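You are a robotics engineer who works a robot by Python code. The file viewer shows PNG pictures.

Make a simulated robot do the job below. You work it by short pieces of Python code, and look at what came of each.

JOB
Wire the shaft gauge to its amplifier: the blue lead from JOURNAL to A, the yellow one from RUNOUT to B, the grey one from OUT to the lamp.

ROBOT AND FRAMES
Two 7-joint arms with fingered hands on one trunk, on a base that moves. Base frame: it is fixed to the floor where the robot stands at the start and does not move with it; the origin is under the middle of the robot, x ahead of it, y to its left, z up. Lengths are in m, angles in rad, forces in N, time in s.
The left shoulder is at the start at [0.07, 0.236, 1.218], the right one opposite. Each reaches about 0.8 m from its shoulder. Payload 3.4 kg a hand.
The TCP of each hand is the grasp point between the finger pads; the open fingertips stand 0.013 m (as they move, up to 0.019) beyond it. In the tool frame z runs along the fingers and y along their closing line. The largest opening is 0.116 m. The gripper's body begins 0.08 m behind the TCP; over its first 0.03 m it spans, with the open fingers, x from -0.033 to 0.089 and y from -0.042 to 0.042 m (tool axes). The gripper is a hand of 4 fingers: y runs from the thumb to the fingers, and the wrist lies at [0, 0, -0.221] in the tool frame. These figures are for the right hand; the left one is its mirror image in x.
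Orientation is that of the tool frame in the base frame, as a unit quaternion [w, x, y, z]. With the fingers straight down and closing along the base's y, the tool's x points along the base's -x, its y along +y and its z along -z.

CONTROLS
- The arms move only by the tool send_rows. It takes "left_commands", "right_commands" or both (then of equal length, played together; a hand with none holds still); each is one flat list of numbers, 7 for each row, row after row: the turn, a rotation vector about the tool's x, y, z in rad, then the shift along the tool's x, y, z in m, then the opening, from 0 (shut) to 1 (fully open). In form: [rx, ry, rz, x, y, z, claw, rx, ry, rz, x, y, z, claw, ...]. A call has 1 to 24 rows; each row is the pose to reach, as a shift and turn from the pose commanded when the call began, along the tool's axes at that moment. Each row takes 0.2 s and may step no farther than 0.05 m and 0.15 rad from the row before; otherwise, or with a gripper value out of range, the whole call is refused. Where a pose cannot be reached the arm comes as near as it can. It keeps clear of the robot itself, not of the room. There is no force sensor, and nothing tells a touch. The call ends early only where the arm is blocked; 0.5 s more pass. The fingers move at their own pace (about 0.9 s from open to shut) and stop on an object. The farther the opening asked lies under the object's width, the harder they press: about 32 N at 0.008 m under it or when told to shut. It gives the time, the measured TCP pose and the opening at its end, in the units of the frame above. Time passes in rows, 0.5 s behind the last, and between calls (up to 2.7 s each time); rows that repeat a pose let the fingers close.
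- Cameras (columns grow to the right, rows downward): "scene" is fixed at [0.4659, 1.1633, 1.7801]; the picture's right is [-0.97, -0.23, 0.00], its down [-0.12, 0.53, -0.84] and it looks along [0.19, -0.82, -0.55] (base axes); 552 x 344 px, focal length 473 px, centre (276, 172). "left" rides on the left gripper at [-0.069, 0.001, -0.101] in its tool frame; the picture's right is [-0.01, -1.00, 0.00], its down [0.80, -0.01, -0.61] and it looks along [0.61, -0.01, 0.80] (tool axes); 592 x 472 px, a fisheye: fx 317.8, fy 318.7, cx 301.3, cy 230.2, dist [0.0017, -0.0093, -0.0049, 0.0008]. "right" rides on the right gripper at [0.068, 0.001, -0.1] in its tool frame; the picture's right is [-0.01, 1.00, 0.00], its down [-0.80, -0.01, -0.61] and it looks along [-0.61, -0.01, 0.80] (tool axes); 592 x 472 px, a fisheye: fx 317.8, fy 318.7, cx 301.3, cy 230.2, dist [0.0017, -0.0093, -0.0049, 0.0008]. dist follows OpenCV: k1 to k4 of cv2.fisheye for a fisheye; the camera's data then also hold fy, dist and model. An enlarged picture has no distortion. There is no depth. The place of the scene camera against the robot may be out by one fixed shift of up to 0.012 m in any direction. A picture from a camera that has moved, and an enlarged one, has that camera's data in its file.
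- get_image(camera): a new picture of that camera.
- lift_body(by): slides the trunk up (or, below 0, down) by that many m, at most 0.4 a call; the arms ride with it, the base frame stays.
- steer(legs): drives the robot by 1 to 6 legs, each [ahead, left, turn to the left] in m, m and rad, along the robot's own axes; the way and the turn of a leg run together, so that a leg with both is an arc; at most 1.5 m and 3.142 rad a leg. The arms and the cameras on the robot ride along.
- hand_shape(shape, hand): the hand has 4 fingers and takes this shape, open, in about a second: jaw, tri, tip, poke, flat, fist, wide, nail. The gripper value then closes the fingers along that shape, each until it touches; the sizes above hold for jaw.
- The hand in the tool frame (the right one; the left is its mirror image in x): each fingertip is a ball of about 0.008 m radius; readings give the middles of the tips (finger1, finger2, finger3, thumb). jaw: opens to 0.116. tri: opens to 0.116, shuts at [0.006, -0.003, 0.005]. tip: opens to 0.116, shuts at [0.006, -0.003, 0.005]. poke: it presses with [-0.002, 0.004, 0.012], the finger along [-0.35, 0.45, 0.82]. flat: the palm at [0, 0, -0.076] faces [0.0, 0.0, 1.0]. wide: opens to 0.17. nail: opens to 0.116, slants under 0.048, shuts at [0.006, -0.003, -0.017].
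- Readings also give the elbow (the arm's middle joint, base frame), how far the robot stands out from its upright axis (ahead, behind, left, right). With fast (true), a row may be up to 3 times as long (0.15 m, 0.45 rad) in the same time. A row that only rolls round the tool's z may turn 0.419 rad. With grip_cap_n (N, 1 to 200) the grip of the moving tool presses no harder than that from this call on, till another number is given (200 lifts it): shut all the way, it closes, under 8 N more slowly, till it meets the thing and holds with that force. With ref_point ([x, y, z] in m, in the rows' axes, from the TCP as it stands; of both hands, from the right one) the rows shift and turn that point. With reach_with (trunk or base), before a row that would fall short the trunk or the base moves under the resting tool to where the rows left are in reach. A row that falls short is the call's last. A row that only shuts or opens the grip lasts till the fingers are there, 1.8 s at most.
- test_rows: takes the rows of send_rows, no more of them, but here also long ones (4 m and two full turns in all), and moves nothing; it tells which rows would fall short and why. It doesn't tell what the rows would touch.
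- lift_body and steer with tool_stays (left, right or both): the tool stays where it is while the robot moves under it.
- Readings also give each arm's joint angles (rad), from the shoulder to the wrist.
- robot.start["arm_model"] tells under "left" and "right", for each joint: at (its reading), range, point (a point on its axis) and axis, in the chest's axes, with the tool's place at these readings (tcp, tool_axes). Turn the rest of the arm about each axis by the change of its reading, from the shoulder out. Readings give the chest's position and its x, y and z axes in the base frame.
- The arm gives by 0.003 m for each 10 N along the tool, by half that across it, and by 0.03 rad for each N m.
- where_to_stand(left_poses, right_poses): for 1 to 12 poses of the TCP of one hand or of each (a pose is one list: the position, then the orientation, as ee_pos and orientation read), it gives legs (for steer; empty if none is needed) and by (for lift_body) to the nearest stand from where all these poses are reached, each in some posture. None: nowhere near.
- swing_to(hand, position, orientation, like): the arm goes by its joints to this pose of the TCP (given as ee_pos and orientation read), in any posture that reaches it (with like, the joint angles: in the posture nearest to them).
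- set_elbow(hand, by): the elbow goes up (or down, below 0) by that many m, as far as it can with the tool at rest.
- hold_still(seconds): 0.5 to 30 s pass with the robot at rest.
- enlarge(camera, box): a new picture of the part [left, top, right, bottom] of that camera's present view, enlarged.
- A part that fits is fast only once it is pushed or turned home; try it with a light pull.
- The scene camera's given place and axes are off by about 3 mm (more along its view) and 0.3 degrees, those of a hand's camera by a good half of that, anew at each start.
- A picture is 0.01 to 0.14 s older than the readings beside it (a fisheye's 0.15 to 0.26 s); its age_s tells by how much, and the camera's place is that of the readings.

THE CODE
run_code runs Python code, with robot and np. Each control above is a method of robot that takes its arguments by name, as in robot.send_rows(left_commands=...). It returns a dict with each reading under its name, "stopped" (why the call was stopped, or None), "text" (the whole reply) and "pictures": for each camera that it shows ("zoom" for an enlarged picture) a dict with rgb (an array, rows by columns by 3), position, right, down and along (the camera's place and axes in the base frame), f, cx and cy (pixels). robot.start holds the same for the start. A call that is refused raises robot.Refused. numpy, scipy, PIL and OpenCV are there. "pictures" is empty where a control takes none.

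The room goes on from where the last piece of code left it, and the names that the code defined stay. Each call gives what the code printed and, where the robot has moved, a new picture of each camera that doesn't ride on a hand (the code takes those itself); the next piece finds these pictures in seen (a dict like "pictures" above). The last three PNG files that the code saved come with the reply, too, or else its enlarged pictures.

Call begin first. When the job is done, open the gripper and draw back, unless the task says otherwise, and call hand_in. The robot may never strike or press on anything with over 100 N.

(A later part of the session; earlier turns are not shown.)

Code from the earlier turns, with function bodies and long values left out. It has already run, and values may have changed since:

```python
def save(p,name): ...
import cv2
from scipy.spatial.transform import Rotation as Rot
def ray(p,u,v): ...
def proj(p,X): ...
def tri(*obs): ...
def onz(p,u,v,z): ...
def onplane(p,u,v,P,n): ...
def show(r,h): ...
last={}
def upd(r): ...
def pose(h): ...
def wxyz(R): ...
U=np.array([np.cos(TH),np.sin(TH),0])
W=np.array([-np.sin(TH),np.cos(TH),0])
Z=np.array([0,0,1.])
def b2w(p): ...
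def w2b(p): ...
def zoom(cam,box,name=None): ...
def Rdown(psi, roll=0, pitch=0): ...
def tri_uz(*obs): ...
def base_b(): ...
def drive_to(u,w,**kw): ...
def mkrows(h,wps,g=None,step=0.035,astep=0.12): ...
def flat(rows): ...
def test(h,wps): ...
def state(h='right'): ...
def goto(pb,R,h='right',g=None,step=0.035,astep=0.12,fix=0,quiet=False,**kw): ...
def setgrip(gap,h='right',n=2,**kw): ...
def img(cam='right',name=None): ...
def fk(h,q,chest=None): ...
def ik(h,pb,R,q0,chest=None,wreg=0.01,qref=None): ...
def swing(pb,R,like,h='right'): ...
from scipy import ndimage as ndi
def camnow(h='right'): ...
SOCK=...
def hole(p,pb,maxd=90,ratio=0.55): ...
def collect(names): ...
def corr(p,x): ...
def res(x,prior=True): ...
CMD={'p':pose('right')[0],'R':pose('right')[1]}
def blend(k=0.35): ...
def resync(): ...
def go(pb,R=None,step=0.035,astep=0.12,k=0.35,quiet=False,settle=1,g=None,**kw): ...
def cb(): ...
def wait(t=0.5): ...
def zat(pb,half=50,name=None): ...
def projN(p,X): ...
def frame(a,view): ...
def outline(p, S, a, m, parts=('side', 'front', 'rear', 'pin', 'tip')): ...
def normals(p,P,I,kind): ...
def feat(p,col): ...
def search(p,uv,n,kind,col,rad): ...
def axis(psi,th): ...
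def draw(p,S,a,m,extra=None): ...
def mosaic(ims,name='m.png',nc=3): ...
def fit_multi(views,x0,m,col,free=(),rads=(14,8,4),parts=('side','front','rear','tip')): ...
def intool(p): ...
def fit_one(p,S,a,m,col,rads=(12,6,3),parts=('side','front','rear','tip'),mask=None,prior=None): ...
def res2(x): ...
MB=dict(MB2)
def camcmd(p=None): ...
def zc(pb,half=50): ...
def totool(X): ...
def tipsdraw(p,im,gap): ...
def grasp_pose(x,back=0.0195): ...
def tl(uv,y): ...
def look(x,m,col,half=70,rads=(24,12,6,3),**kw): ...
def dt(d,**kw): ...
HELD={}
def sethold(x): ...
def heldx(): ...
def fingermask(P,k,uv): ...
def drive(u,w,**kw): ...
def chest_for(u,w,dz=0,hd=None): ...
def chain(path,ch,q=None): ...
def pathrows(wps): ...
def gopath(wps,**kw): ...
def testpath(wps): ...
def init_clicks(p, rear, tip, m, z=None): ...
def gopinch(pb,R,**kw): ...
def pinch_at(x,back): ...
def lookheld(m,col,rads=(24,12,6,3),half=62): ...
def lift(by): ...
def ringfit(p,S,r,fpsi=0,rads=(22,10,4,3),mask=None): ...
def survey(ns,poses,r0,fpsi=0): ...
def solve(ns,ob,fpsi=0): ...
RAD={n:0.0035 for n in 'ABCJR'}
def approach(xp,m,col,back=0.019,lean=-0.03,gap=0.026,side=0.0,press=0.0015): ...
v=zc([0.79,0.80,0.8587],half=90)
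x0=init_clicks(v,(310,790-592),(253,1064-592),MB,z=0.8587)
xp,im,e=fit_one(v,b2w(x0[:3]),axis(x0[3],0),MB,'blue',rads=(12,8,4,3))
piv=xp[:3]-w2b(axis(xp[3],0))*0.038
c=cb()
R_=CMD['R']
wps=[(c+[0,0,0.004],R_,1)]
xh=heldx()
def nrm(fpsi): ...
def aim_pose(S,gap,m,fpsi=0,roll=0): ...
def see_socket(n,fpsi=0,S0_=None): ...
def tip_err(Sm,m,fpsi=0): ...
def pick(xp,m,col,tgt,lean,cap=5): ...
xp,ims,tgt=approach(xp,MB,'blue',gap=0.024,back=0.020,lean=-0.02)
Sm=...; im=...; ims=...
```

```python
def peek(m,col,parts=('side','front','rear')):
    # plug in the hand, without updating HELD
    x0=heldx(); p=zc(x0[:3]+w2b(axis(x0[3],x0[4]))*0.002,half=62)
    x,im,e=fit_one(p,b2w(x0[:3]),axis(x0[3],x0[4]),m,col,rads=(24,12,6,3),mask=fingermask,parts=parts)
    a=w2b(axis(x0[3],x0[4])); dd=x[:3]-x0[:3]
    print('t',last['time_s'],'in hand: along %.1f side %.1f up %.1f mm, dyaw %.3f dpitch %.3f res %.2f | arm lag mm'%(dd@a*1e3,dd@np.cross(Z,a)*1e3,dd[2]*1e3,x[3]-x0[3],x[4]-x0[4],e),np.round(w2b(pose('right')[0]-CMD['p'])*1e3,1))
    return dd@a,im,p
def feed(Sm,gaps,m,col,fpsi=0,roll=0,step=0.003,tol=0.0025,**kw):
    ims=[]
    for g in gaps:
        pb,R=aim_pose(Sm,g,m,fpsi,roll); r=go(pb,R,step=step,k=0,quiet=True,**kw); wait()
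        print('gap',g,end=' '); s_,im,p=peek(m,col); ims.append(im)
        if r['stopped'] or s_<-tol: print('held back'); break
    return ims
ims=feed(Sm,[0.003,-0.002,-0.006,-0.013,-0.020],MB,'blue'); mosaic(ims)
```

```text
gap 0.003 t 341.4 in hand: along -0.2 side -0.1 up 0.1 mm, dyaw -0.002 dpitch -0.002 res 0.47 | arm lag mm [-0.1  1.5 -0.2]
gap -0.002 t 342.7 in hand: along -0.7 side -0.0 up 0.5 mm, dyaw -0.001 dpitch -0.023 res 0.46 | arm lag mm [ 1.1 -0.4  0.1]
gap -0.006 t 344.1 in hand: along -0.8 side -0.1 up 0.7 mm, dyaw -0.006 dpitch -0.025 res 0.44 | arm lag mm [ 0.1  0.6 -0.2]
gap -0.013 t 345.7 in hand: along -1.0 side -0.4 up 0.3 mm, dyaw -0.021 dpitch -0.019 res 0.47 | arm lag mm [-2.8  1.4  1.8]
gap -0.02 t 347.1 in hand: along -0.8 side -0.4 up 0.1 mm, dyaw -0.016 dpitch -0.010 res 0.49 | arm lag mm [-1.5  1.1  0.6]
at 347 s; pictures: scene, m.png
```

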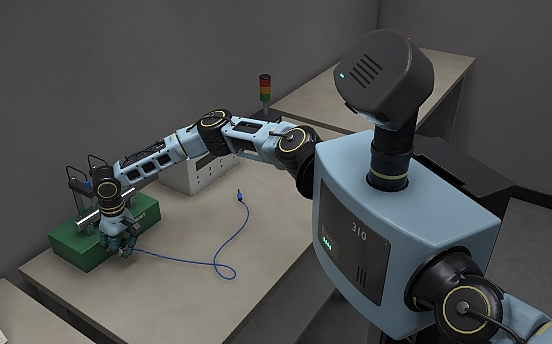

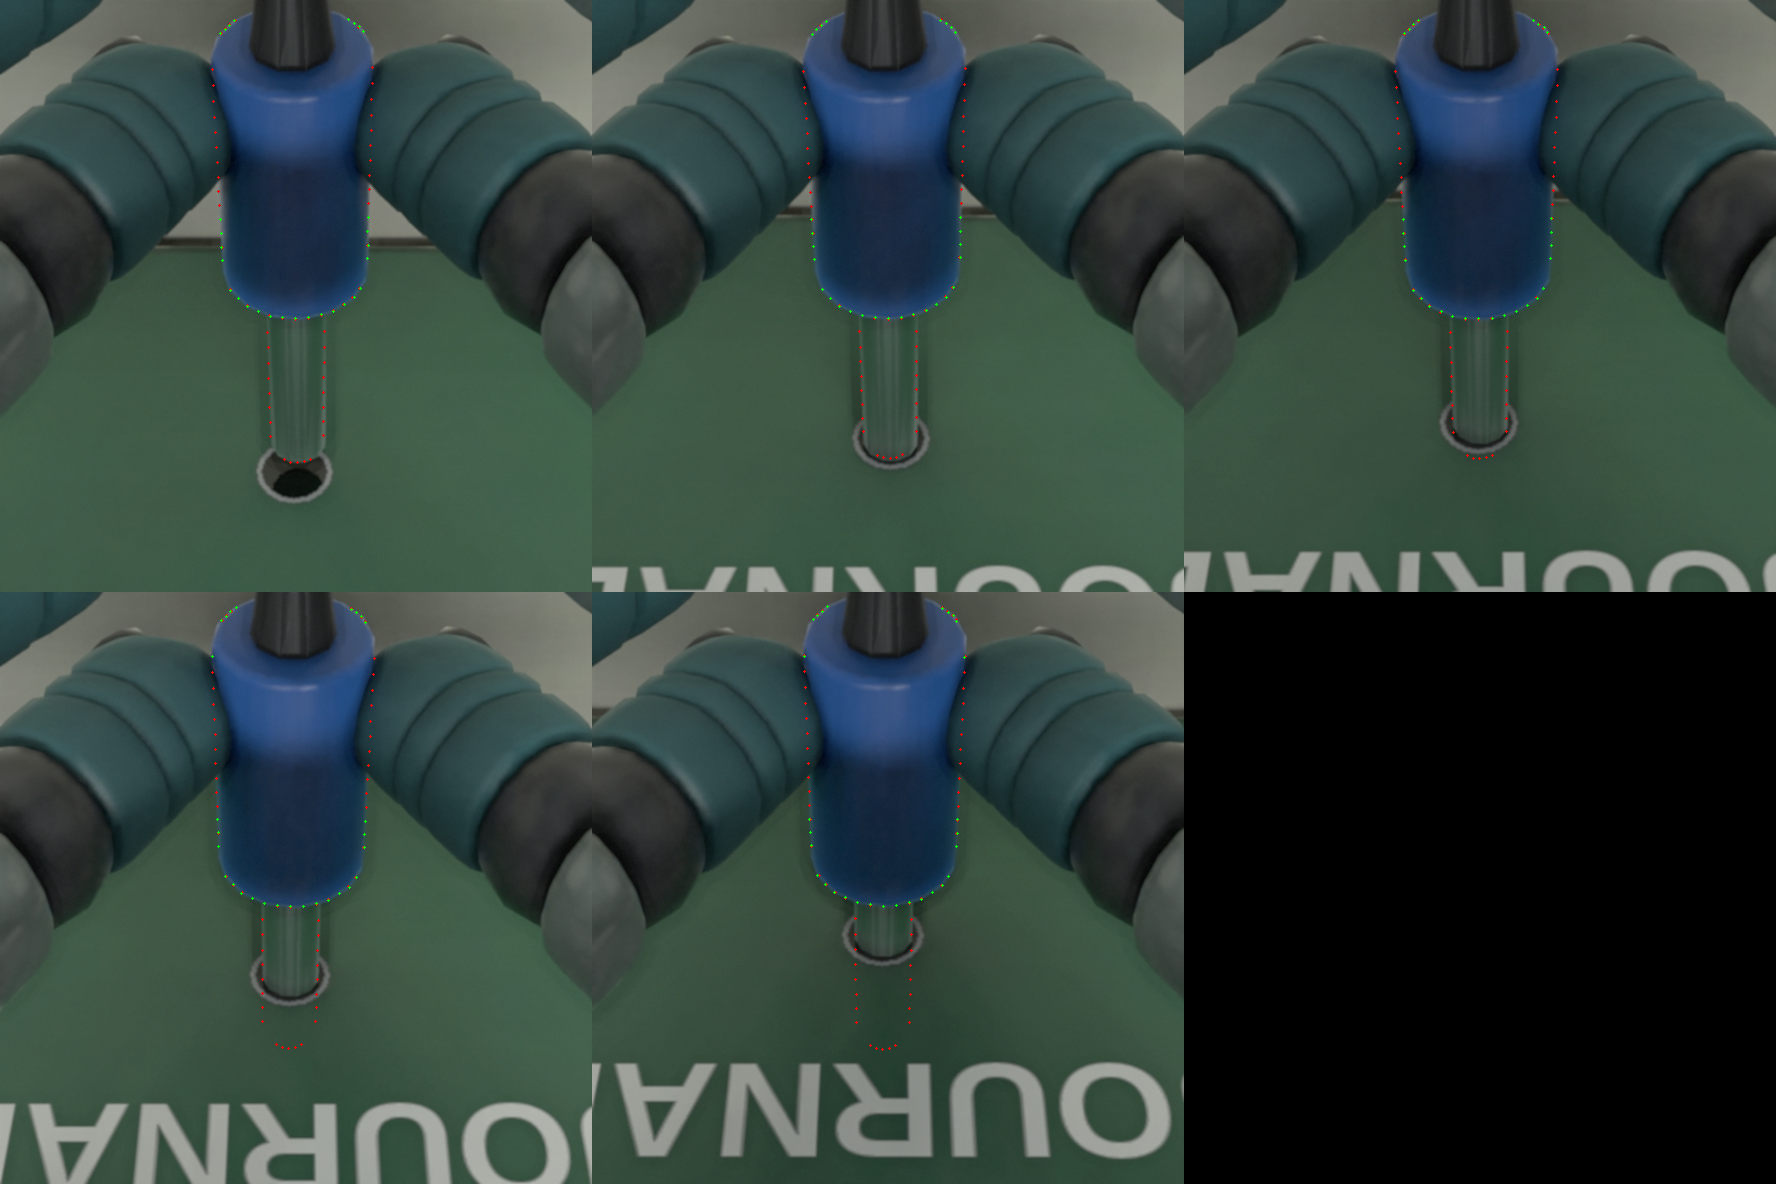

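```python
ims=feed(Sm,[-0.025,-0.028,-0.031,-0.034],MB,'blue',step=0.002); mosaic(ims+[zoom('scene',[75,215,135,265])['rgb']])
```

```text
gap -0.025 t 348.7 in hand: along -4.3 side -0.6 up 0.8 mm, dyaw -0.026 dpitch 0.047 res 0.35 | arm lag mm [-2.9  1.3  1.7]
held back
at 349 s; pictures: scene, m.png
```

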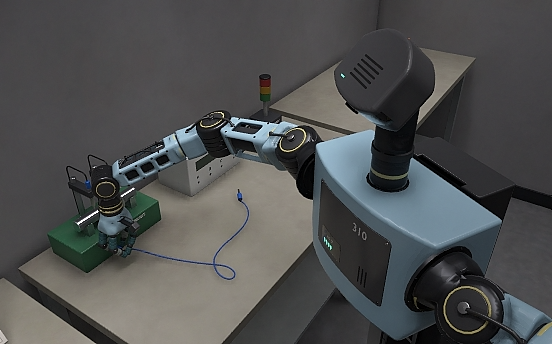

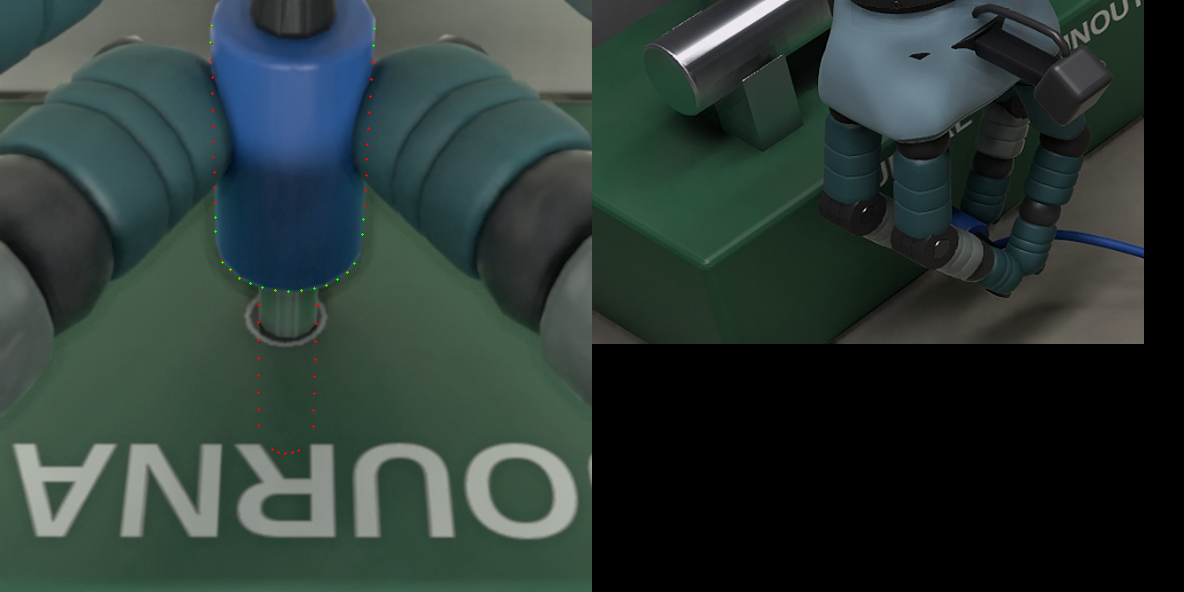

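```python
def along(dist,fpsi=0,**kw): return go(cb()+w2b(nrm(fpsi))*dist,**kw)
def body(x0,m,col,half=70):
    p=zc(x0[:3]-w2b(axis(x0[3],x0[4]))*0.008,half=half)
    x,im,e=fit_one(p,b2w(x0[:3]),axis(x0[3],x0[4]),m,col,rads=(24,12,6,3),mask=fingermask,parts=('side','front','rear'),prior=np.array([.01,.01,.01,.3,.01]))
    St=totool(b2w(x[:3])); print('t',last['time_s'],'plug',np.round(x,4),'res %.2f'%e,'tool mm',np.round(St*1e3,1),'arm lag',np.round(w2b(pose('right')[0]-CMD['p'])*1e3,1))
    return x,im,p
xj=np.r_[Sm-[0.010,0,0],0,0]
setgrip(0.021,n=2,grip_cap_n=5); 
along(-0.007,step=0.004,k=0); wait()
xj,im1,p=body(xj,MB,'blue')
setgrip(0.0,n=2,grip_cap_n=25); 
xj,im2,p=body(xj,MB,'blue'); sethold(np.r_[xj[:3],0,0]); ims=[im1,im2]
for i in range(4):
    along(0.003,step=0.0015,k=0,quiet=True); wait()
    s_,im,p=peek(MB,'blue'); ims.append(im)
    if s_<-0.003: break
mosaic(ims)
```

```text
open 0.0212 [[0.0193, 0.0186, 0.0045], [-0.0195, 0.0195, 0.004], [-0.0188, -0.0183, 0.0044], [0.0189, -0.0191, 0.0055]]
at [0.9115 0.683  0.8953] err mm [ 0.1  0.3 -0.9] rot [-0.002 -0.004  0.004] open 0.0212
t 351.5 plug [ 0.9513  0.6815  0.8913 -0.0259 -0.0025] res 0.40 tool mm [-39.9  -1.2   4.8] arm lag [-0.   0.1 -0.9]
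open 0.0 [[0.0182, 0.0074, 0.0046], [-0.0192, 0.0108, 0.0037], [-0.0194, -0.0116, 0.0044], [0.0192, -0.0027, 0.004]]
t 353.1 plug [ 0.9513  0.6814  0.891  -0.0224 -0.0046] res 0.45 tool mm [-40.   -1.3   5.1] arm lag [-0.1  0.2 -0.7]
t 354.5 in hand: along -1.0 side -0.3 up -0.0 mm, dyaw -0.024 dpitch -0.036 res 0.42 | arm lag mm [-2.3  0.7  1.1]
t 355.9 in hand: along -1.0 side -0.5 up -0.1 mm, dyaw -0.029 dpitch -0.024 res 0.47 | arm lag mm [-3.3  0.7  2.2]
t 357.4 in hand: along -1.3 side -0.5 up 0.2 mm, dyaw -0.028 dpitch -0.036 res 0.48 | arm lag mm [-2.6  1.9  1.9]
t 358.6 in hand: along -1.1 side -0.5 up 0.1 mm, dyaw -0.027 dpitch -0.024 res 0.42 | arm lag mm [-3.2  0.9  0.2]
at 359 s; pictures: scene, m.png
```

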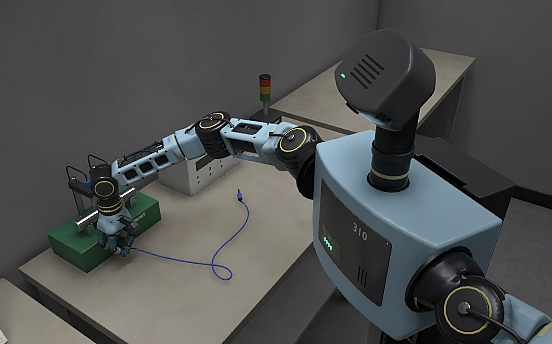

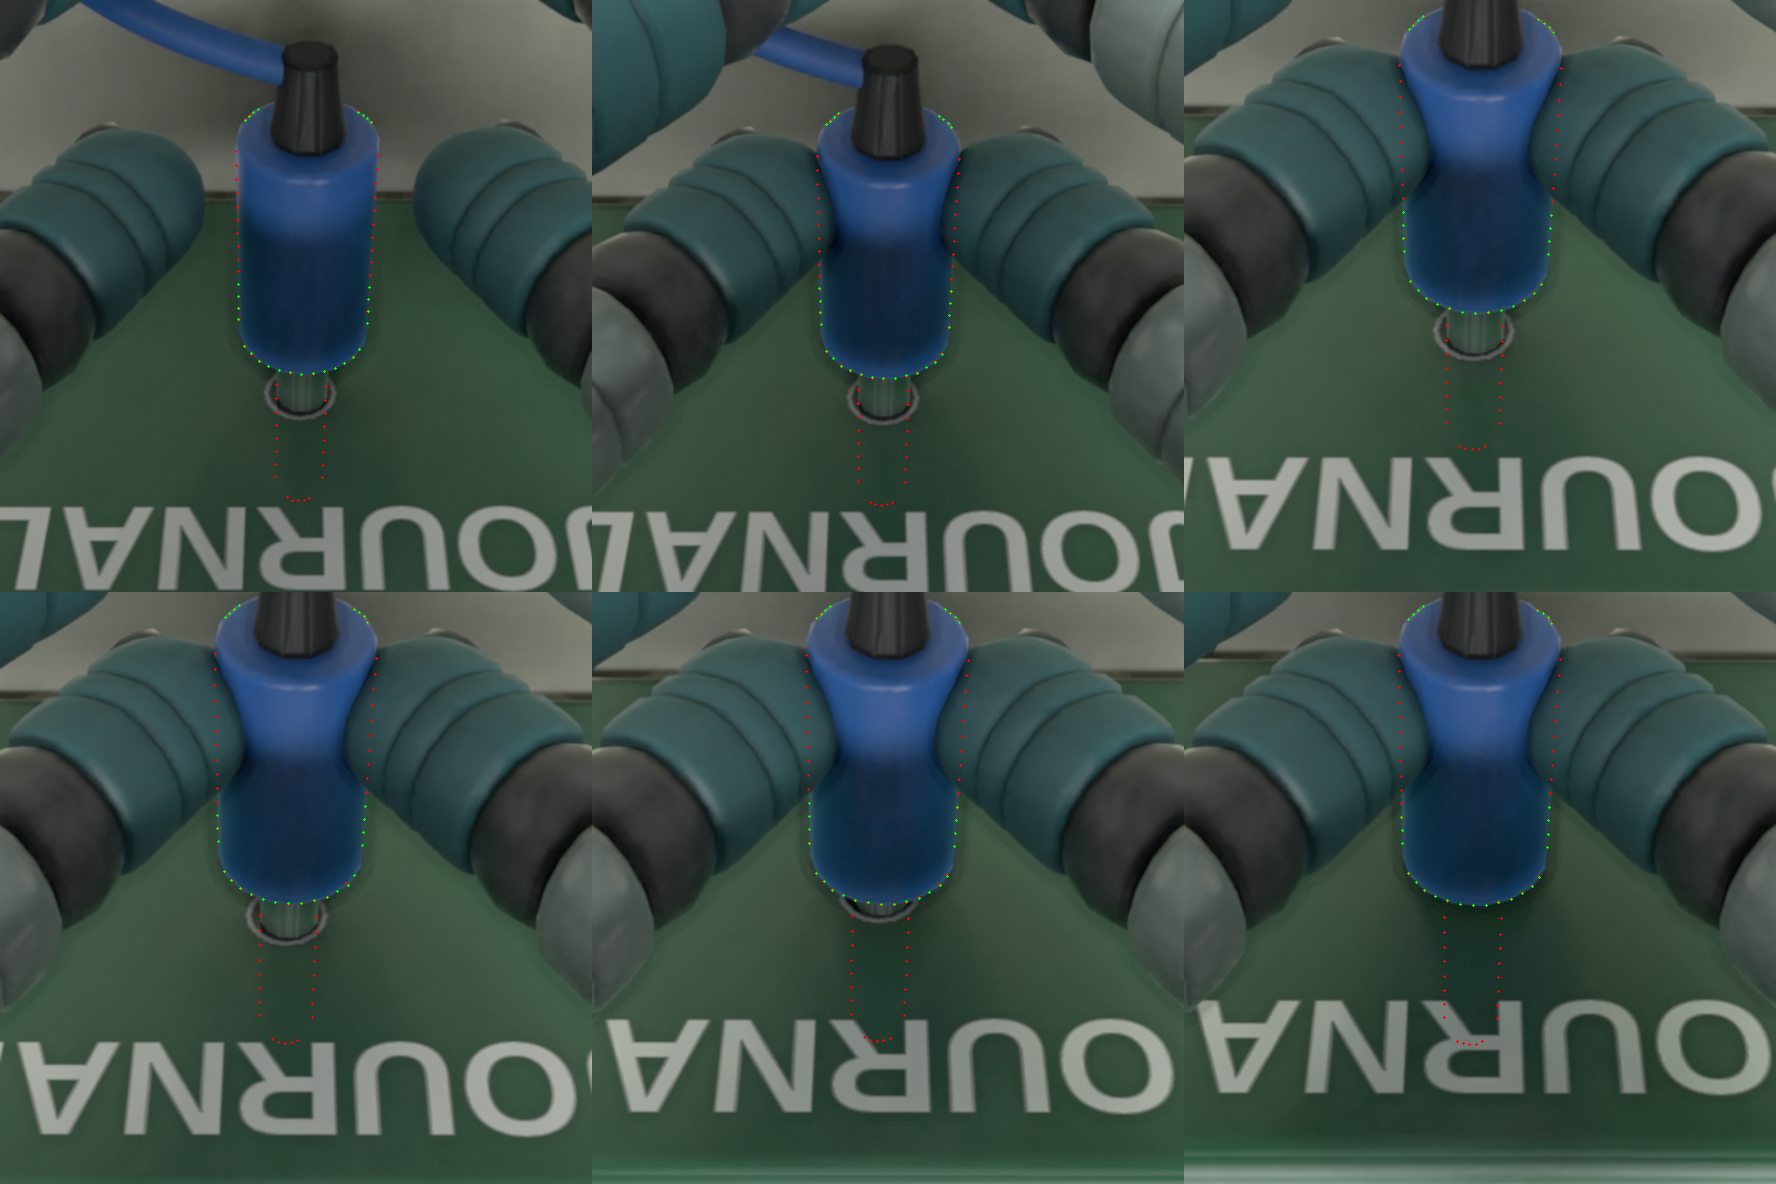

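```python
def rowedge(p,v0,v1,u0=100,u1=500):
    g=p['rgb'].astype(float).mean(2)[:,u0:u1].mean(1); d=np.abs(np.gradient(ndi.gaussian_filter1d(g,1))); i=v0+np.argmax(d[v0:v1]); 
    return i+0.5*(d[i-1]-d[i+1])/(d[i-1]-2*d[i]+d[i+1])
print(rowedge(p,340,440)); ims=[]
for i in range(3):
    along(0.002,step=0.001,k=0,quiet=True); wait()
    s_,im,p=peek(MB,'blue'); ims.append(im); print('text row',rowedge(p,340,440))
    if s_<-0.003 or w2b(pose('right')[0]-CMD['p'])[0]<-0.007: break
mosaic(ims+[zoom('scene',[75,215,135,265])['rgb']])
```

```text
408.39810131081384
t 359.9 in hand: along -1.1 side -0.4 up 0.2 mm, dyaw -0.026 dpitch -0.023 res 0.42 | arm lag mm [-3.7  1.3  0.5]
text row 396.88994031281777
t 361.1 in hand: along -1.1 side -0.4 up 0.0 mm, dyaw -0.026 dpitch -0.025 res 0.42 | arm lag mm [-3.6  0.6  1. ]
text row 383.9162463743793
t 362.3 in hand: along -1.3 side -0.4 up -0.0 mm, dyaw -0.025 dpitch -0.022 res 0.41 | arm lag mm [-5.2  0.5  1.1]
text row 381.0092916269248
at 362 s; pictures: scene, m.png
```

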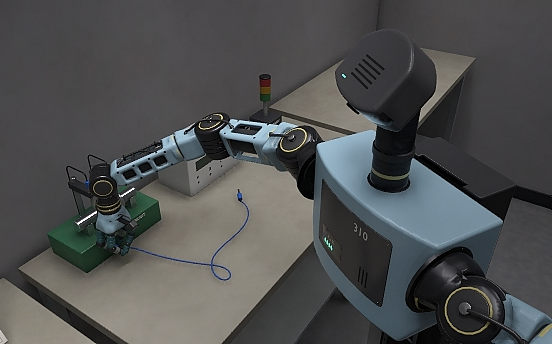

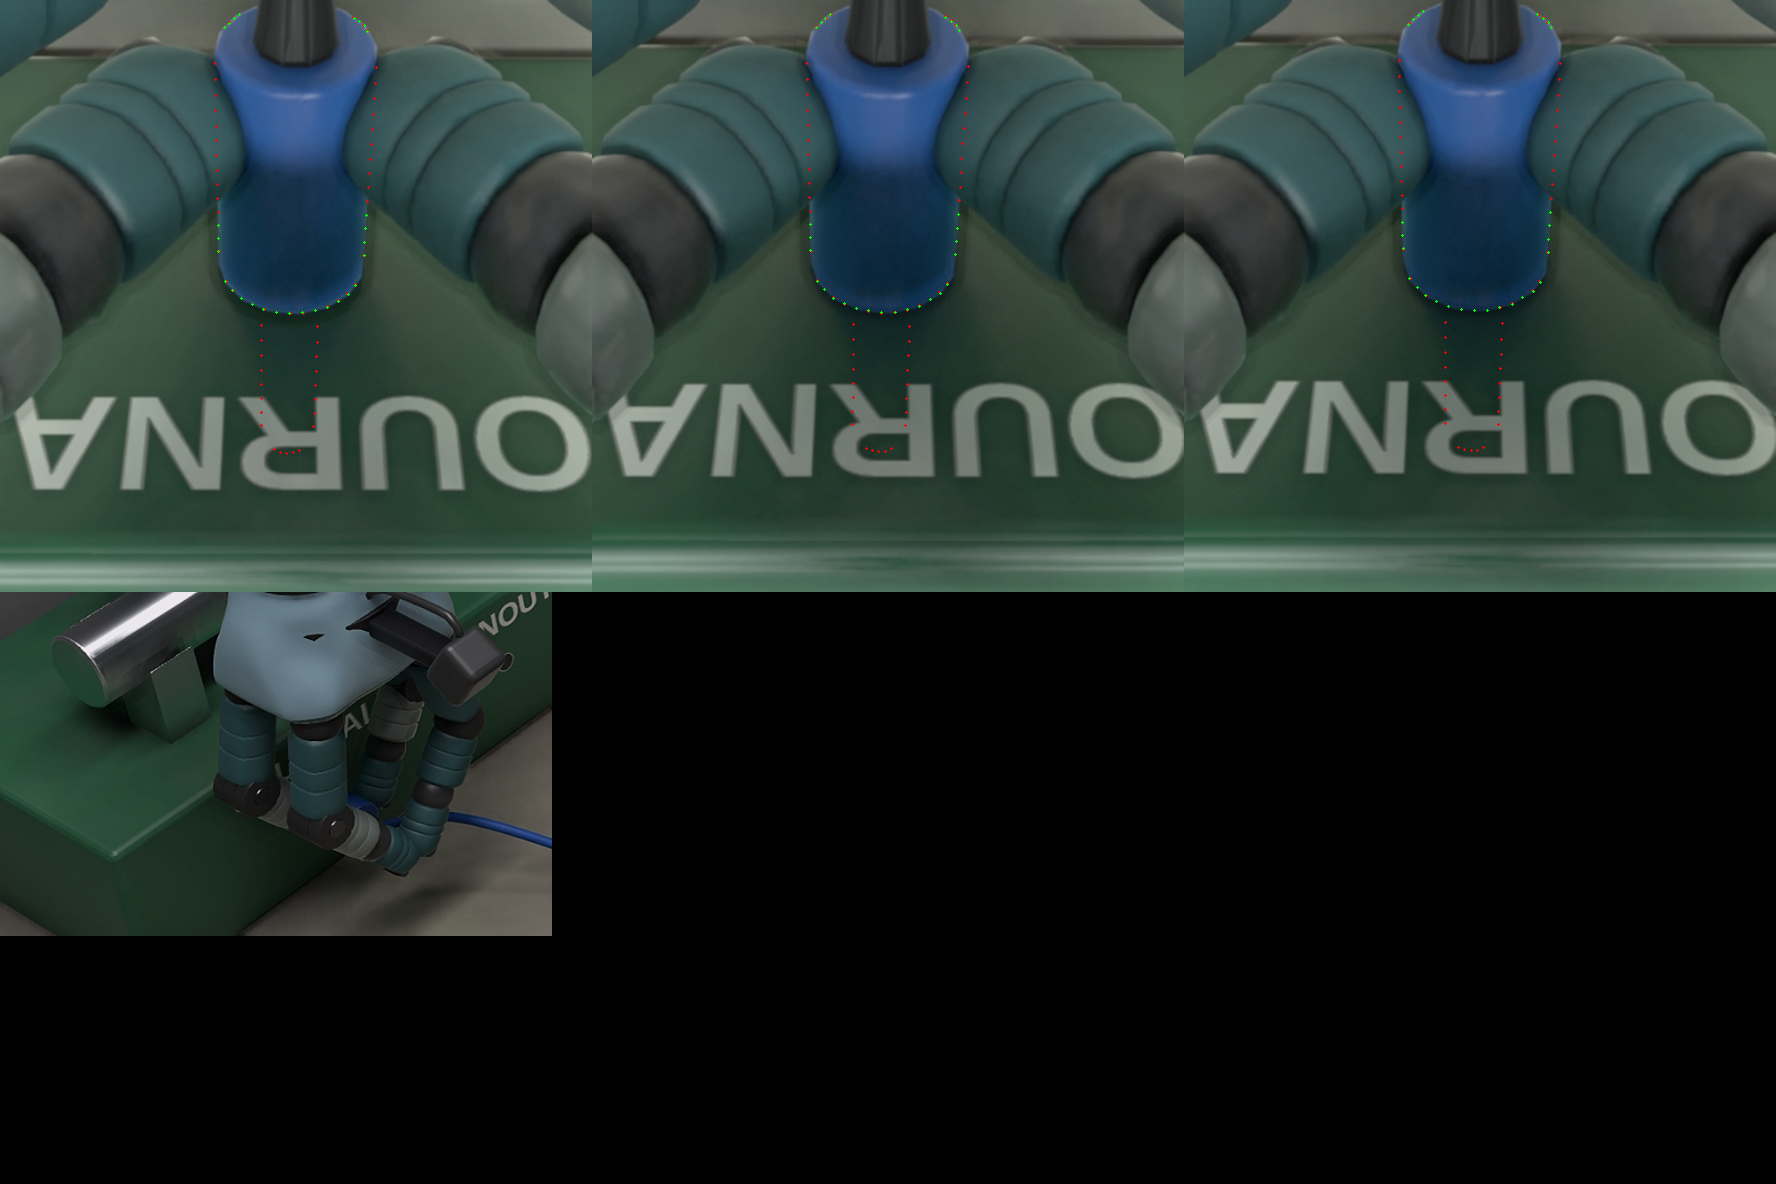

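```python
along(0.0015,step=0.001,k=0,quiet=True); wait(); s_,im0,p=peek(MB,'blue'); print('text row',rowedge(p,340,440))
along(-0.006,step=0.002,k=0,quiet=True); wait(); s_,im1,p=peek(MB,'blue'); print('text row',rowedge(p,340,440))
setgrip(0.021,n=2,grip_cap_n=2); setgrip(0.0,n=2,grip_cap_n=2)
xa,im2,p=body(np.r_[Sm,0,0],MB,'blue'); ta=rowedge(p,400,500)
along(-0.004,step=0.001,k=0,quiet=True); wait()
xb,im3,p=body(xa,MB,'blue')
setgrip(0.024,n=2,grip_cap_n=5)
go(cb()+[-0.005,0,0.03],step=0.01); go(cb()+[-0.04,0,0.03],step=0.02); wait()
x_,im4,p=body(xb,MB,'blue',half=50)
mosaic([im1,im2,im3,im4,zoom('scene',[100,232,130,252])['rgb']])
```

```text
t 363.5 in hand: along -1.5 side -0.5 up -0.0 mm, dyaw -0.025 dpitch -0.027 res 0.44 | arm lag mm [-6.2 -0.5  1.7]
text row 379.2345970135906
t 365.0 in hand: along -1.0 side -0.4 up -0.0 mm, dyaw -0.023 dpitch -0.035 res 0.41 | arm lag mm [-1.  -0.5  1.3]
text row 384.1810453970518
open 0.022 [[0.0185, 0.0185, 0.0049], [-0.0196, 0.019, 0.0045], [-0.0186, -0.0184, 0.0046], [0.0186, -0.0187, 0.0039]]
open 0.0008 [[0.0187, 0.0066, 0.0049], [-0.0188, 0.0121, 0.0051], [-0.0193, -0.0149, 0.0051], [0.0182, -0.0072, 0.0053]]
t 367.7 plug [ 0.9629  0.6808  0.8911 -0.0166 -0.0029] res 0.48 tool mm [-38.   -1.9   5. ] arm lag [0.  1.8 1.5]
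t 369.3 plug [ 0.961   0.6805  0.8914 -0.0123 -0.0056] res 0.41 tool mm [-40.1  -2.3   4.7] arm lag [ 2.6 -0.5  0.5]
open 0.0242 [[0.0195, 0.0198, 0.0048], [-0.0189, 0.0193, 0.0044], [-0.0194, -0.0195, 0.0045], [0.0192, -0.0204, 0.0057]]
at [0.9169 0.6822 0.9265] err mm [ 1.  -0.5  0.3] rot [ 0.003 -0.005  0.002] open 0.0243
at [0.8772 0.6831 0.956 ] err mm [ 1.   0.5 -0.3] rot [-0.    -0.004  0.002] open 0.0243
t 373.5 plug [ 0.9624  0.6808  0.8915 -0.0084 -0.0084] res 0.33 tool mm [-85.7  -2.1  64.8] arm lag [0.2 0.6 0.2]
at 374 s; pictures: scene, m.png
```

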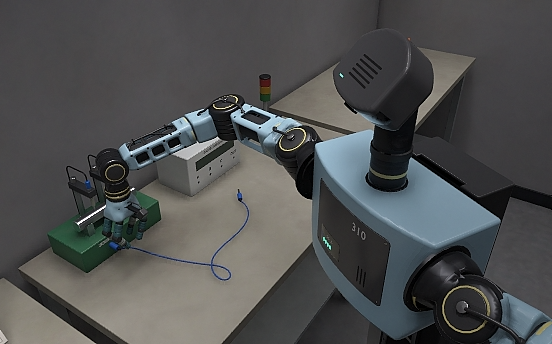

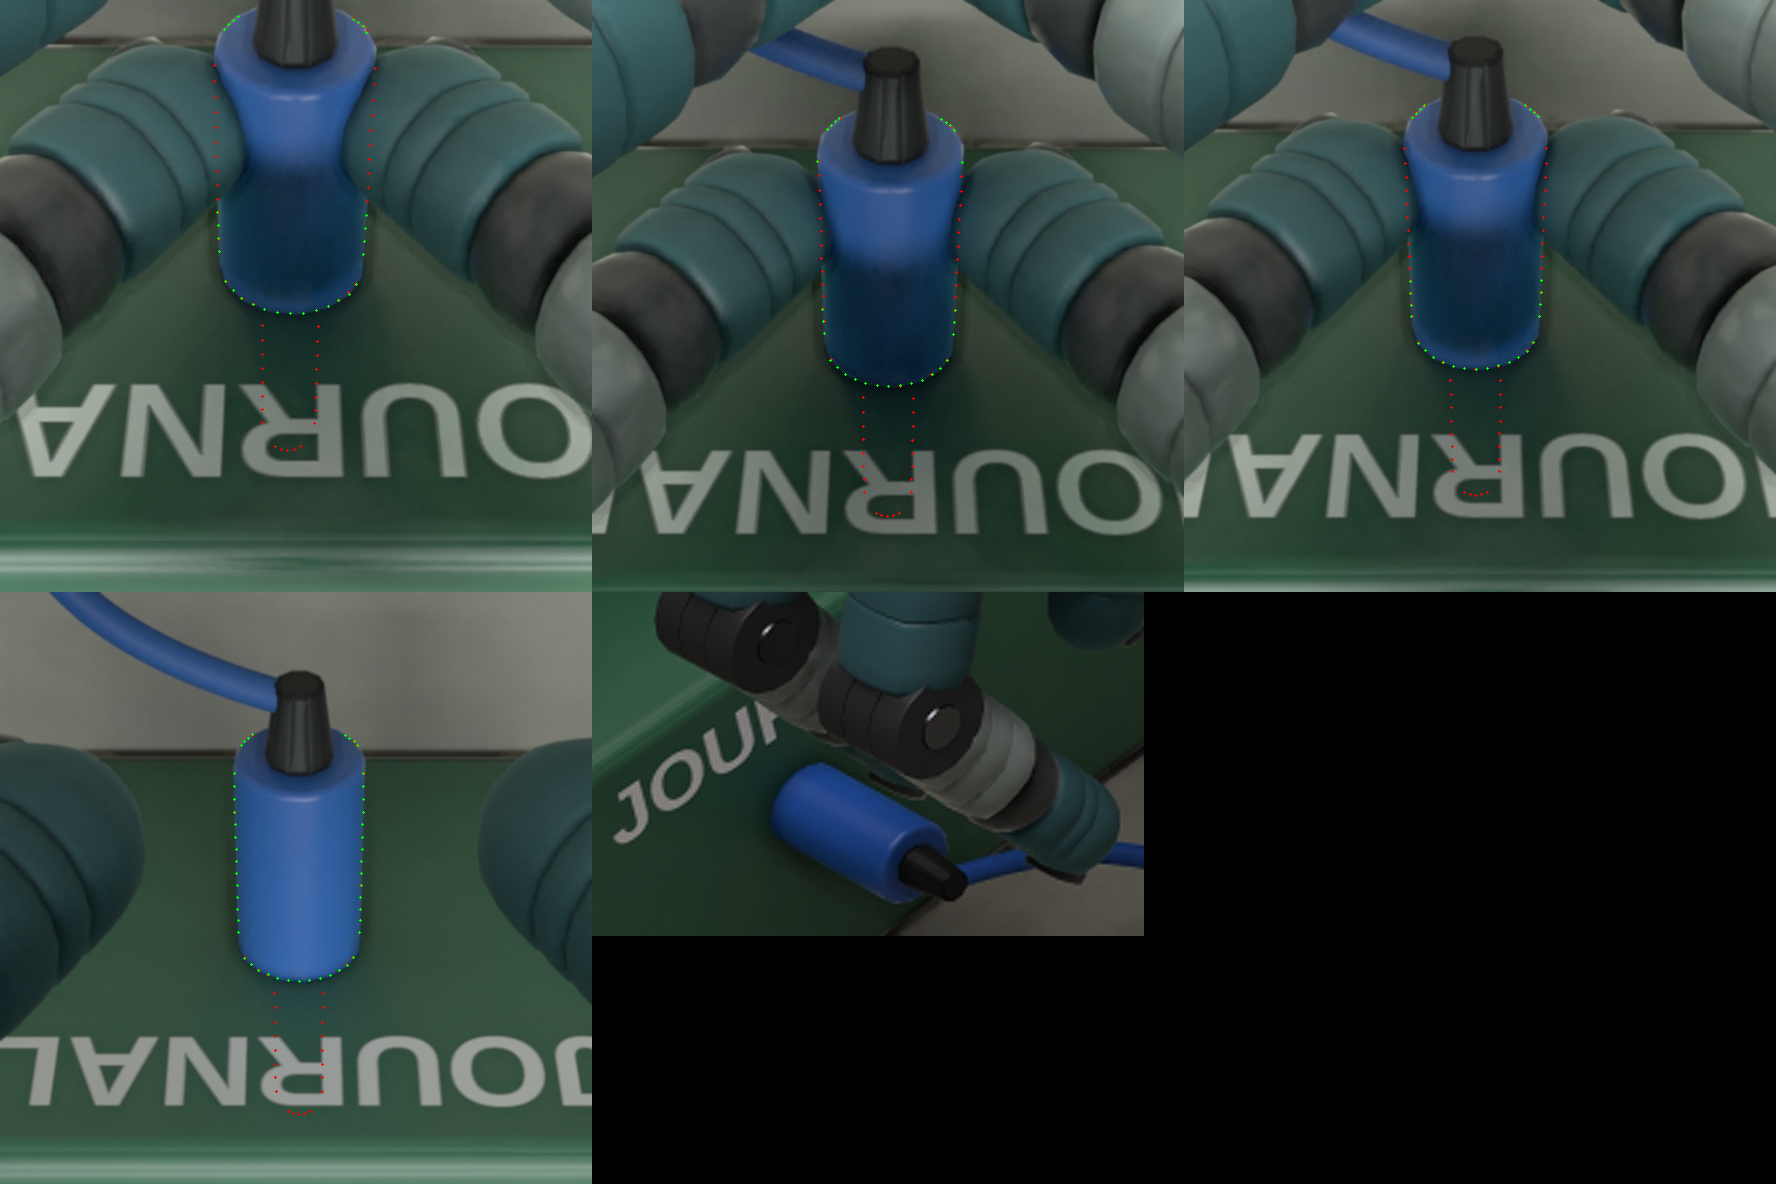

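```python
go([0.80,0.66,1.05],Rdown(0),g=1.0,grip_cap_n=200)
drive(0.21,0.24); state()
for n in 'ABC': RAD[n]=3.675e-3
ob=survey(['A','B','C'],[([0.84,0.28,0.96],Rdown(0)),([0.87,0.29,0.90],Rdown(0)),([0.87,0.26,0.98],Rdown(0)),([0.87,0.23,0.905],Rdown(0)),([0.88,0.26,0.92],Rdown(0,0,0.25)),([0.85,0.34,0.92],Rdown(0))],RAD)
solve(['A','B','C'],ob); d_=SOCK['A']-SOCK['C']; print(d_,'face psi',-d_[0]/d_[1])
go([0.80,0.30,0.94],Rdown(-0.8)); wait(); state()
v=zc([0.83,0.265,0.8587],half=80); mosaic([v['rgb'],img()['rgb']])
```

```text
at [0.7988 0.659  1.0526] err mm [-1.2 -1.   2.6] rot [ 0.001 -0.004  0.003] open 0.1161
base [0.215 0.236 1.062] cmd-meas mm [ 2.3564  0.6332 -1.69  ]
right b [0.8014 0.3202 1.0526] open 0.1161 q [1.091, 1.735, -1.127, 1.944, 1.627, -1.511, -0.3] elb [0.6838 0.0345 1.2898]
A [0.9624 0.3168 0.8898] sd [1.0081 0.3386 0.8209] r mm [3.692 3.722 3.696 3.712 3.711]
B [0.9621 0.2564 0.8897] sd [0.9741 0.2733 0.7979] r mm [3.701 3.723 3.706 3.727 3.733 3.705]
C [0.9616 0.196  0.8897] sd [1.0906 0.535  0.8973] r mm [3.699 3.71  3.734 3.724]
chi2 10.684299194918884 21
[0.0008 0.1209 0.0001] face psi -0.00663787491872766
at [0.7982 0.3001 0.9395] err mm [-1.8  0.1 -0.5] rot [-0.001 -0.004  0.001] open 0.1161
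right b [0.7991 0.2994 0.9391] open 0.1161 q [0.862, 1.719, -1.271, 1.911, 1.524, -1.157, 0.503] elb [0.6894 0.043  1.2827]
at 392 s; pictures: scene, m.png
```

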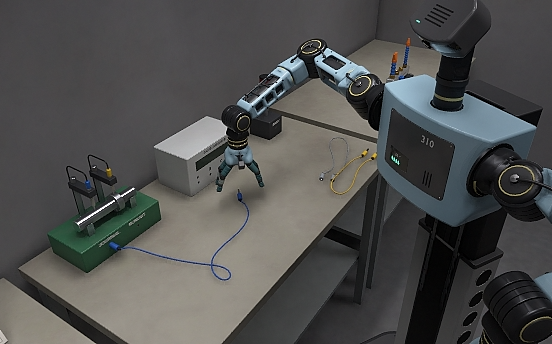

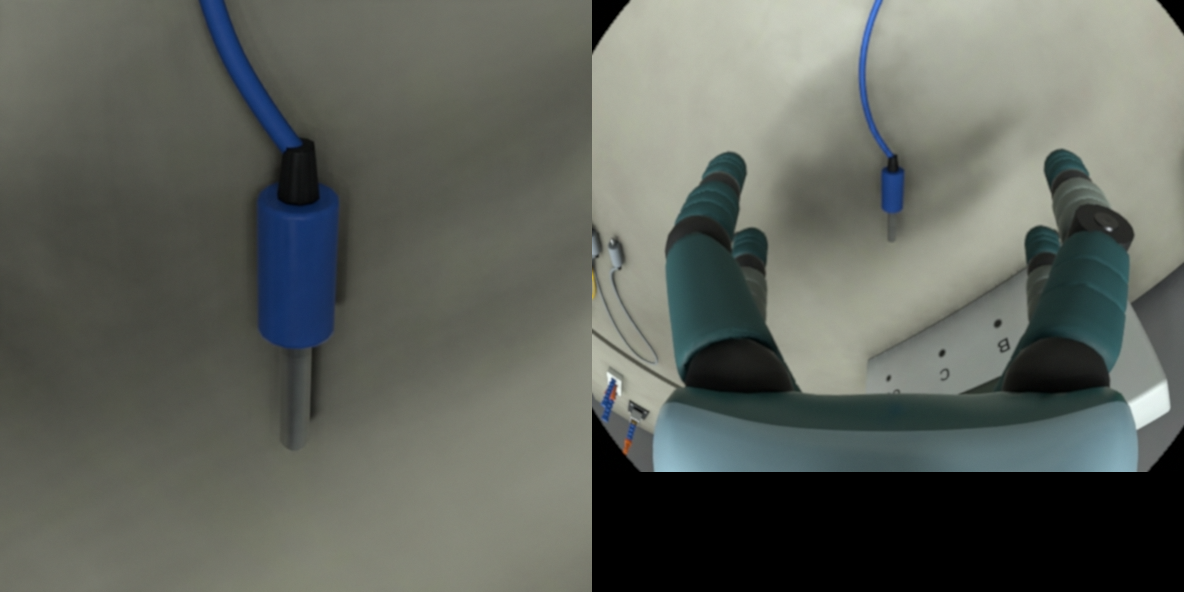

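```python
SOCK.update(A=np.array([0.9616,0.3166,0.8906]),B=np.array([0.9613,0.2565,0.8905]),C=np.array([0.9608,0.1965,0.8905]),OUT=np.array([0.9603,0.1265,0.8905]))
for n in 'ABC': RAD[n]=3.685e-3
FA=-0.007
x0=init_clicks(v,(299,143),(294,437),MB,z=0.8587); xp,im,e=fit_one(v,b2w(x0[:3]),axis(x0[3],0),MB,'blue',rads=(12,8,4,3)); print(xp,e)
xp,ims,tgt=approach(xp,MB,'blue',gap=0.030,back=0.0205,lean=-0.03)
ims=pick(xp,MB,'blue',tgt,-0.03,cap=5)
def present(n,m,col,fpsi,ims,roll=0,gap=0.014):
    pb,R=aim_pose(SOCK[n],0.06,m,fpsi,roll); go(pb,R,step=0.018,astep=0.08)
    x,im,p=lookheld(m,col)
    pb,R=aim_pose(SOCK[n],gap,m,fpsi,roll); go(pb,R,step=0.012,astep=0.08); wait()
    x,im,p=lookheld(m,col); Sm,im2,h=see_socket(n,fpsi); tip_err(Sm,m,fpsi)
    ims+=[im,im2]; return Sm
if HELD['e']<0.7 and abs(HELD['P'][2]-0.005)<0.002 and abs(HELD['a'][2])<0.08:
    Sm=present('A',MB,'blue',FA,ims)
mosaic(ims+[img()['rgb']])
```

```text
[ 0.8335  0.2614  0.8595 -0.8275  0.0016] 0.12101368066971462
open 0.0283 [[0.0189, 0.0233, 0.0047], [-0.0192, 0.0216, 0.0052], [-0.0188, -0.0234, 0.0049], [0.0184, -0.0226, 0.0054]]
plug [ 0.8332  0.2615  0.8592 -0.8268 -0.0054] res 0.34 | tool mm [-39.5  -0.1  25.1] axis [-1.    -0.001 -0.023]
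plug [ 0.8331  0.2618  0.86   -0.8257 -0.0109] res 0.44 | tool mm [-39.6   0.   10.7] axis [-1.     0.    -0.018]
plug [ 0.8333  0.2622  0.8591 -0.8256 -0.0104] res 0.42 | tool mm [-39.3   0.4   4.1] axis [-1.    0.   -0.02]
open 0.0 [[0.0192, 0.0083, 0.007], [-0.0193, 0.0138, 0.0036], [-0.0193, -0.0139, 0.0039], [0.0191, -0.0045, 0.0054]]
plug [ 0.8288  0.2587  0.8583 -1.093   0.0027] res 0.35 | tool mm [-38.9  -5.2   4.9] axis [-0.964 -0.264 -0.032]
t 402.2 plug [ 0.8292  0.2589  0.8735 -1.0887 -0.014 ] res 0.36 | back 20.6 y 0.2 z 5.6 mm, yaw -0.261 pitch 0.017
at [0.8332 0.3115 0.8962] err mm [-0.1 -0.8 -0.3] rot [ 0.003 -0.001 -0.004] open 0.0
t 405.7 plug [ 0.8722  0.3172  0.8903  0.0037 -0.0036] res 0.36 | back 20.7 y 0.2 z 5.7 mm, yaw -0.249 pitch 0.013
at [0.8802 0.3133 0.897 ] err mm [1.1 1.1 0.4] rot [-0.004  0.003 -0.   ] open 0.0
t 408.3 plug [ 0.9185  0.3173  0.8906 -0.0054 -0.0031] res 0.49 | back 20.7 y 0.2 z 5.7 mm, yaw -0.248 pitch 0.011
socket A [0.9606 0.3157 0.8904] vs map mm [-1.  -0.9 -0.2] depth map 180.7 size 178.9 n 48 rms 0.63
tip: gap 12.6 side 1.3 up 0.1 mm; yaw 0.002 pitch -0.003
at 408 s; pictures: scene, m.png
```

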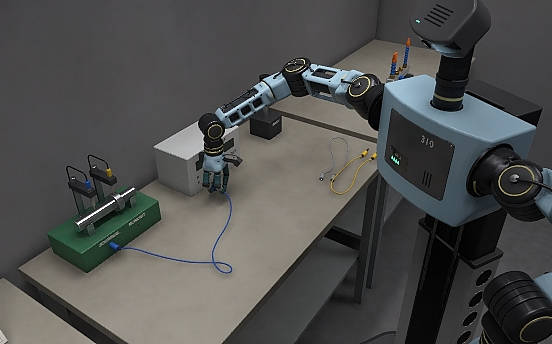

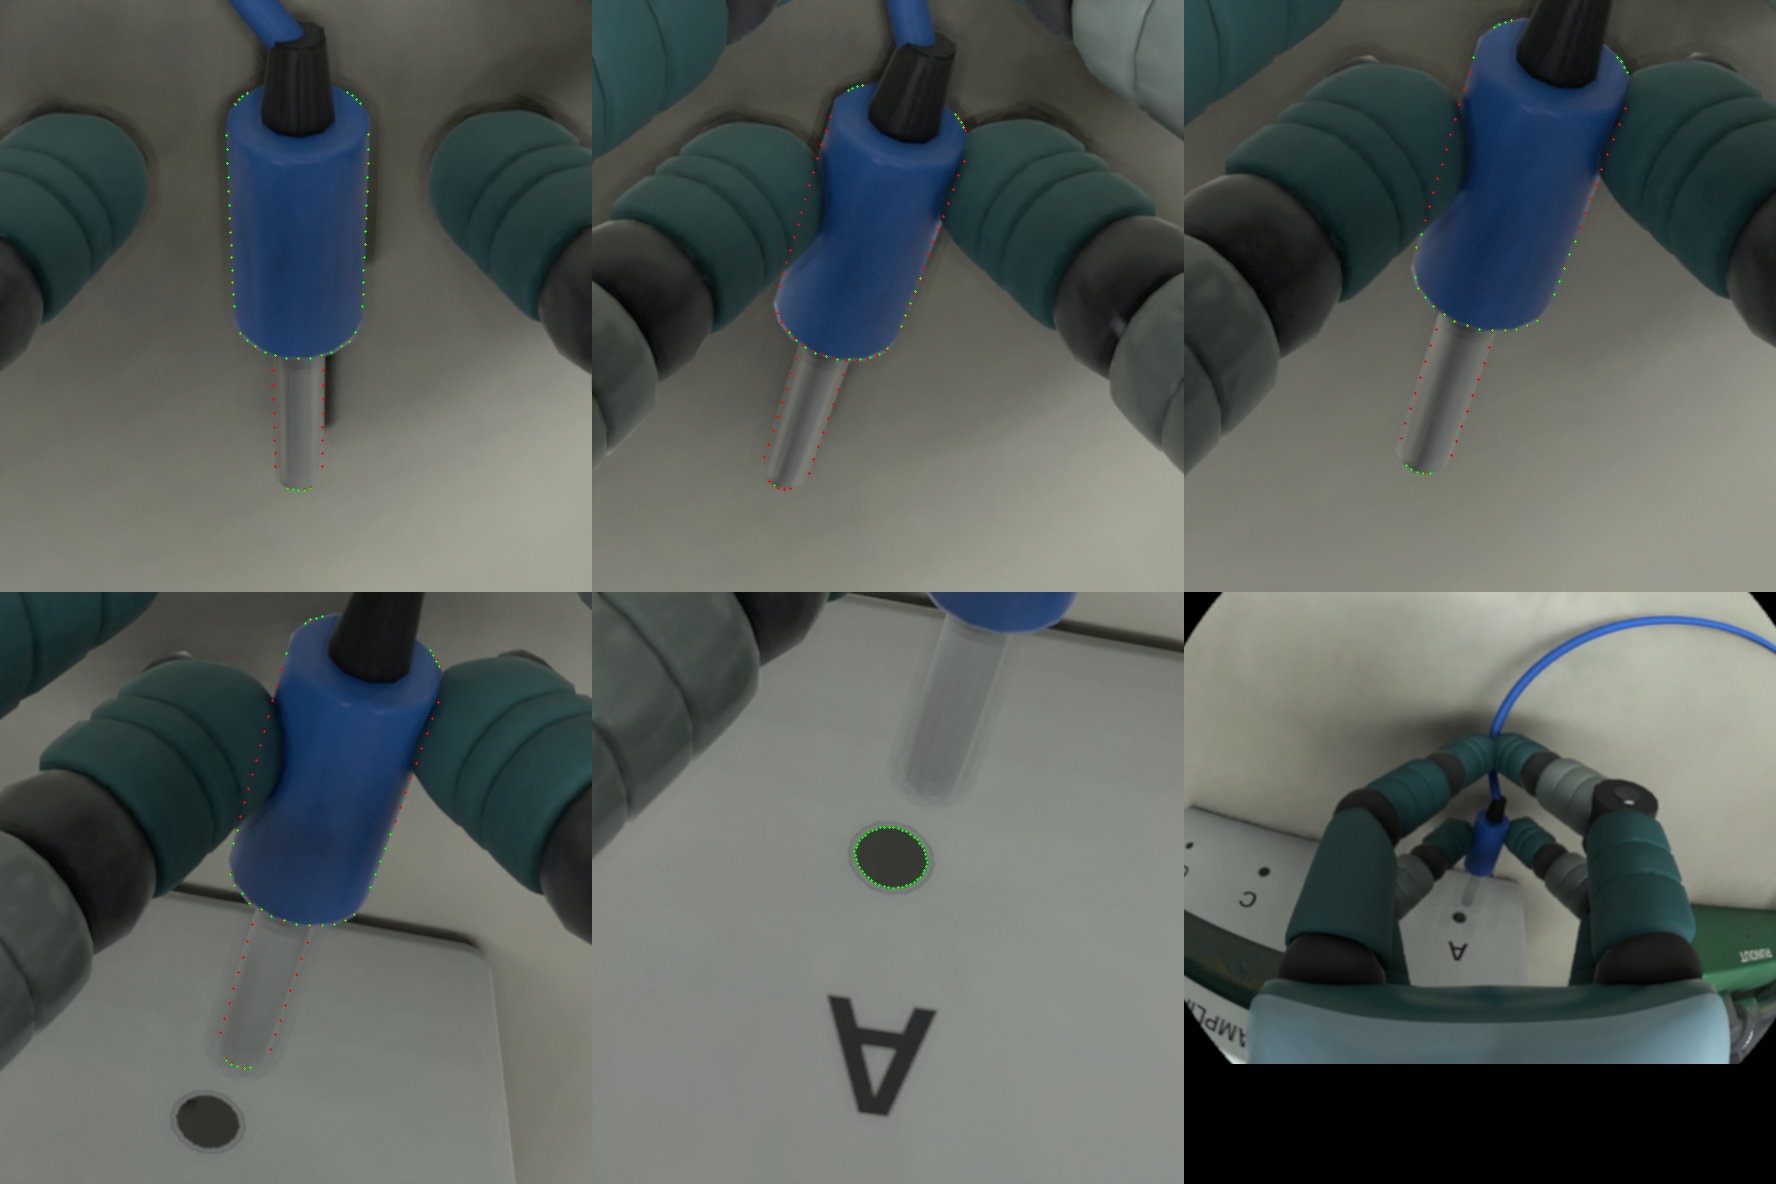

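```python
ims=feed(Sm,[0.004,-0.002,-0.006,-0.0115],MB,'blue',fpsi=FA)
def corner_gap(S,fpsi):
    pts={'box':[(-0.052,y,z) for y in(-0.009,0.009) for z in(-0.092,-0.112)],'palm':[(-0.033,y,z) for y in(-0.036,0.036) for z in(-0.08,-0.11)],'knuckle':[(-0.031,y,-0.033) for y in(-0.056,0.056)]}
    print({k:round(1e3*min(float((b2w(S)-CMD['p']-CMD['R'].apply(q))@nrm(fpsi)) for q in v),1) for k,v in pts.items()})
corner_gap(Sm,FA)
mosaic(ims+[zoom('scene',[180,135,260,200])['rgb']])
```

```text
gap 0.004 t 410.1 in hand: along -0.4 side -0.0 up 0.3 mm, dyaw 0.007 dpitch -0.011 res 0.46 | arm lag mm [ 0.9 -0.6 -0.6]
gap -0.002 t 411.3 in hand: along 0.0 side 0.1 up 0.3 mm, dyaw 0.003 dpitch 0.016 res 0.41 | arm lag mm [ 1.3  0.7 -0.6]
gap -0.006 t 412.8 in hand: along -0.0 side 0.1 up 0.3 mm, dyaw 0.007 dpitch 0.015 res 0.45 | arm lag mm [ 2.   1.9 -0.5]
gap -0.0115 t 414.1 in hand: along -0.3 side 0.1 up 0.3 mm, dyaw -0.002 dpitch 0.022 res 0.46 | arm lag mm [-0.8  0.7  1.6]
{'box': 3.1, 'palm': 14.9, 'knuckle': 12.7}
at 414 s; pictures: scene, m.png
```

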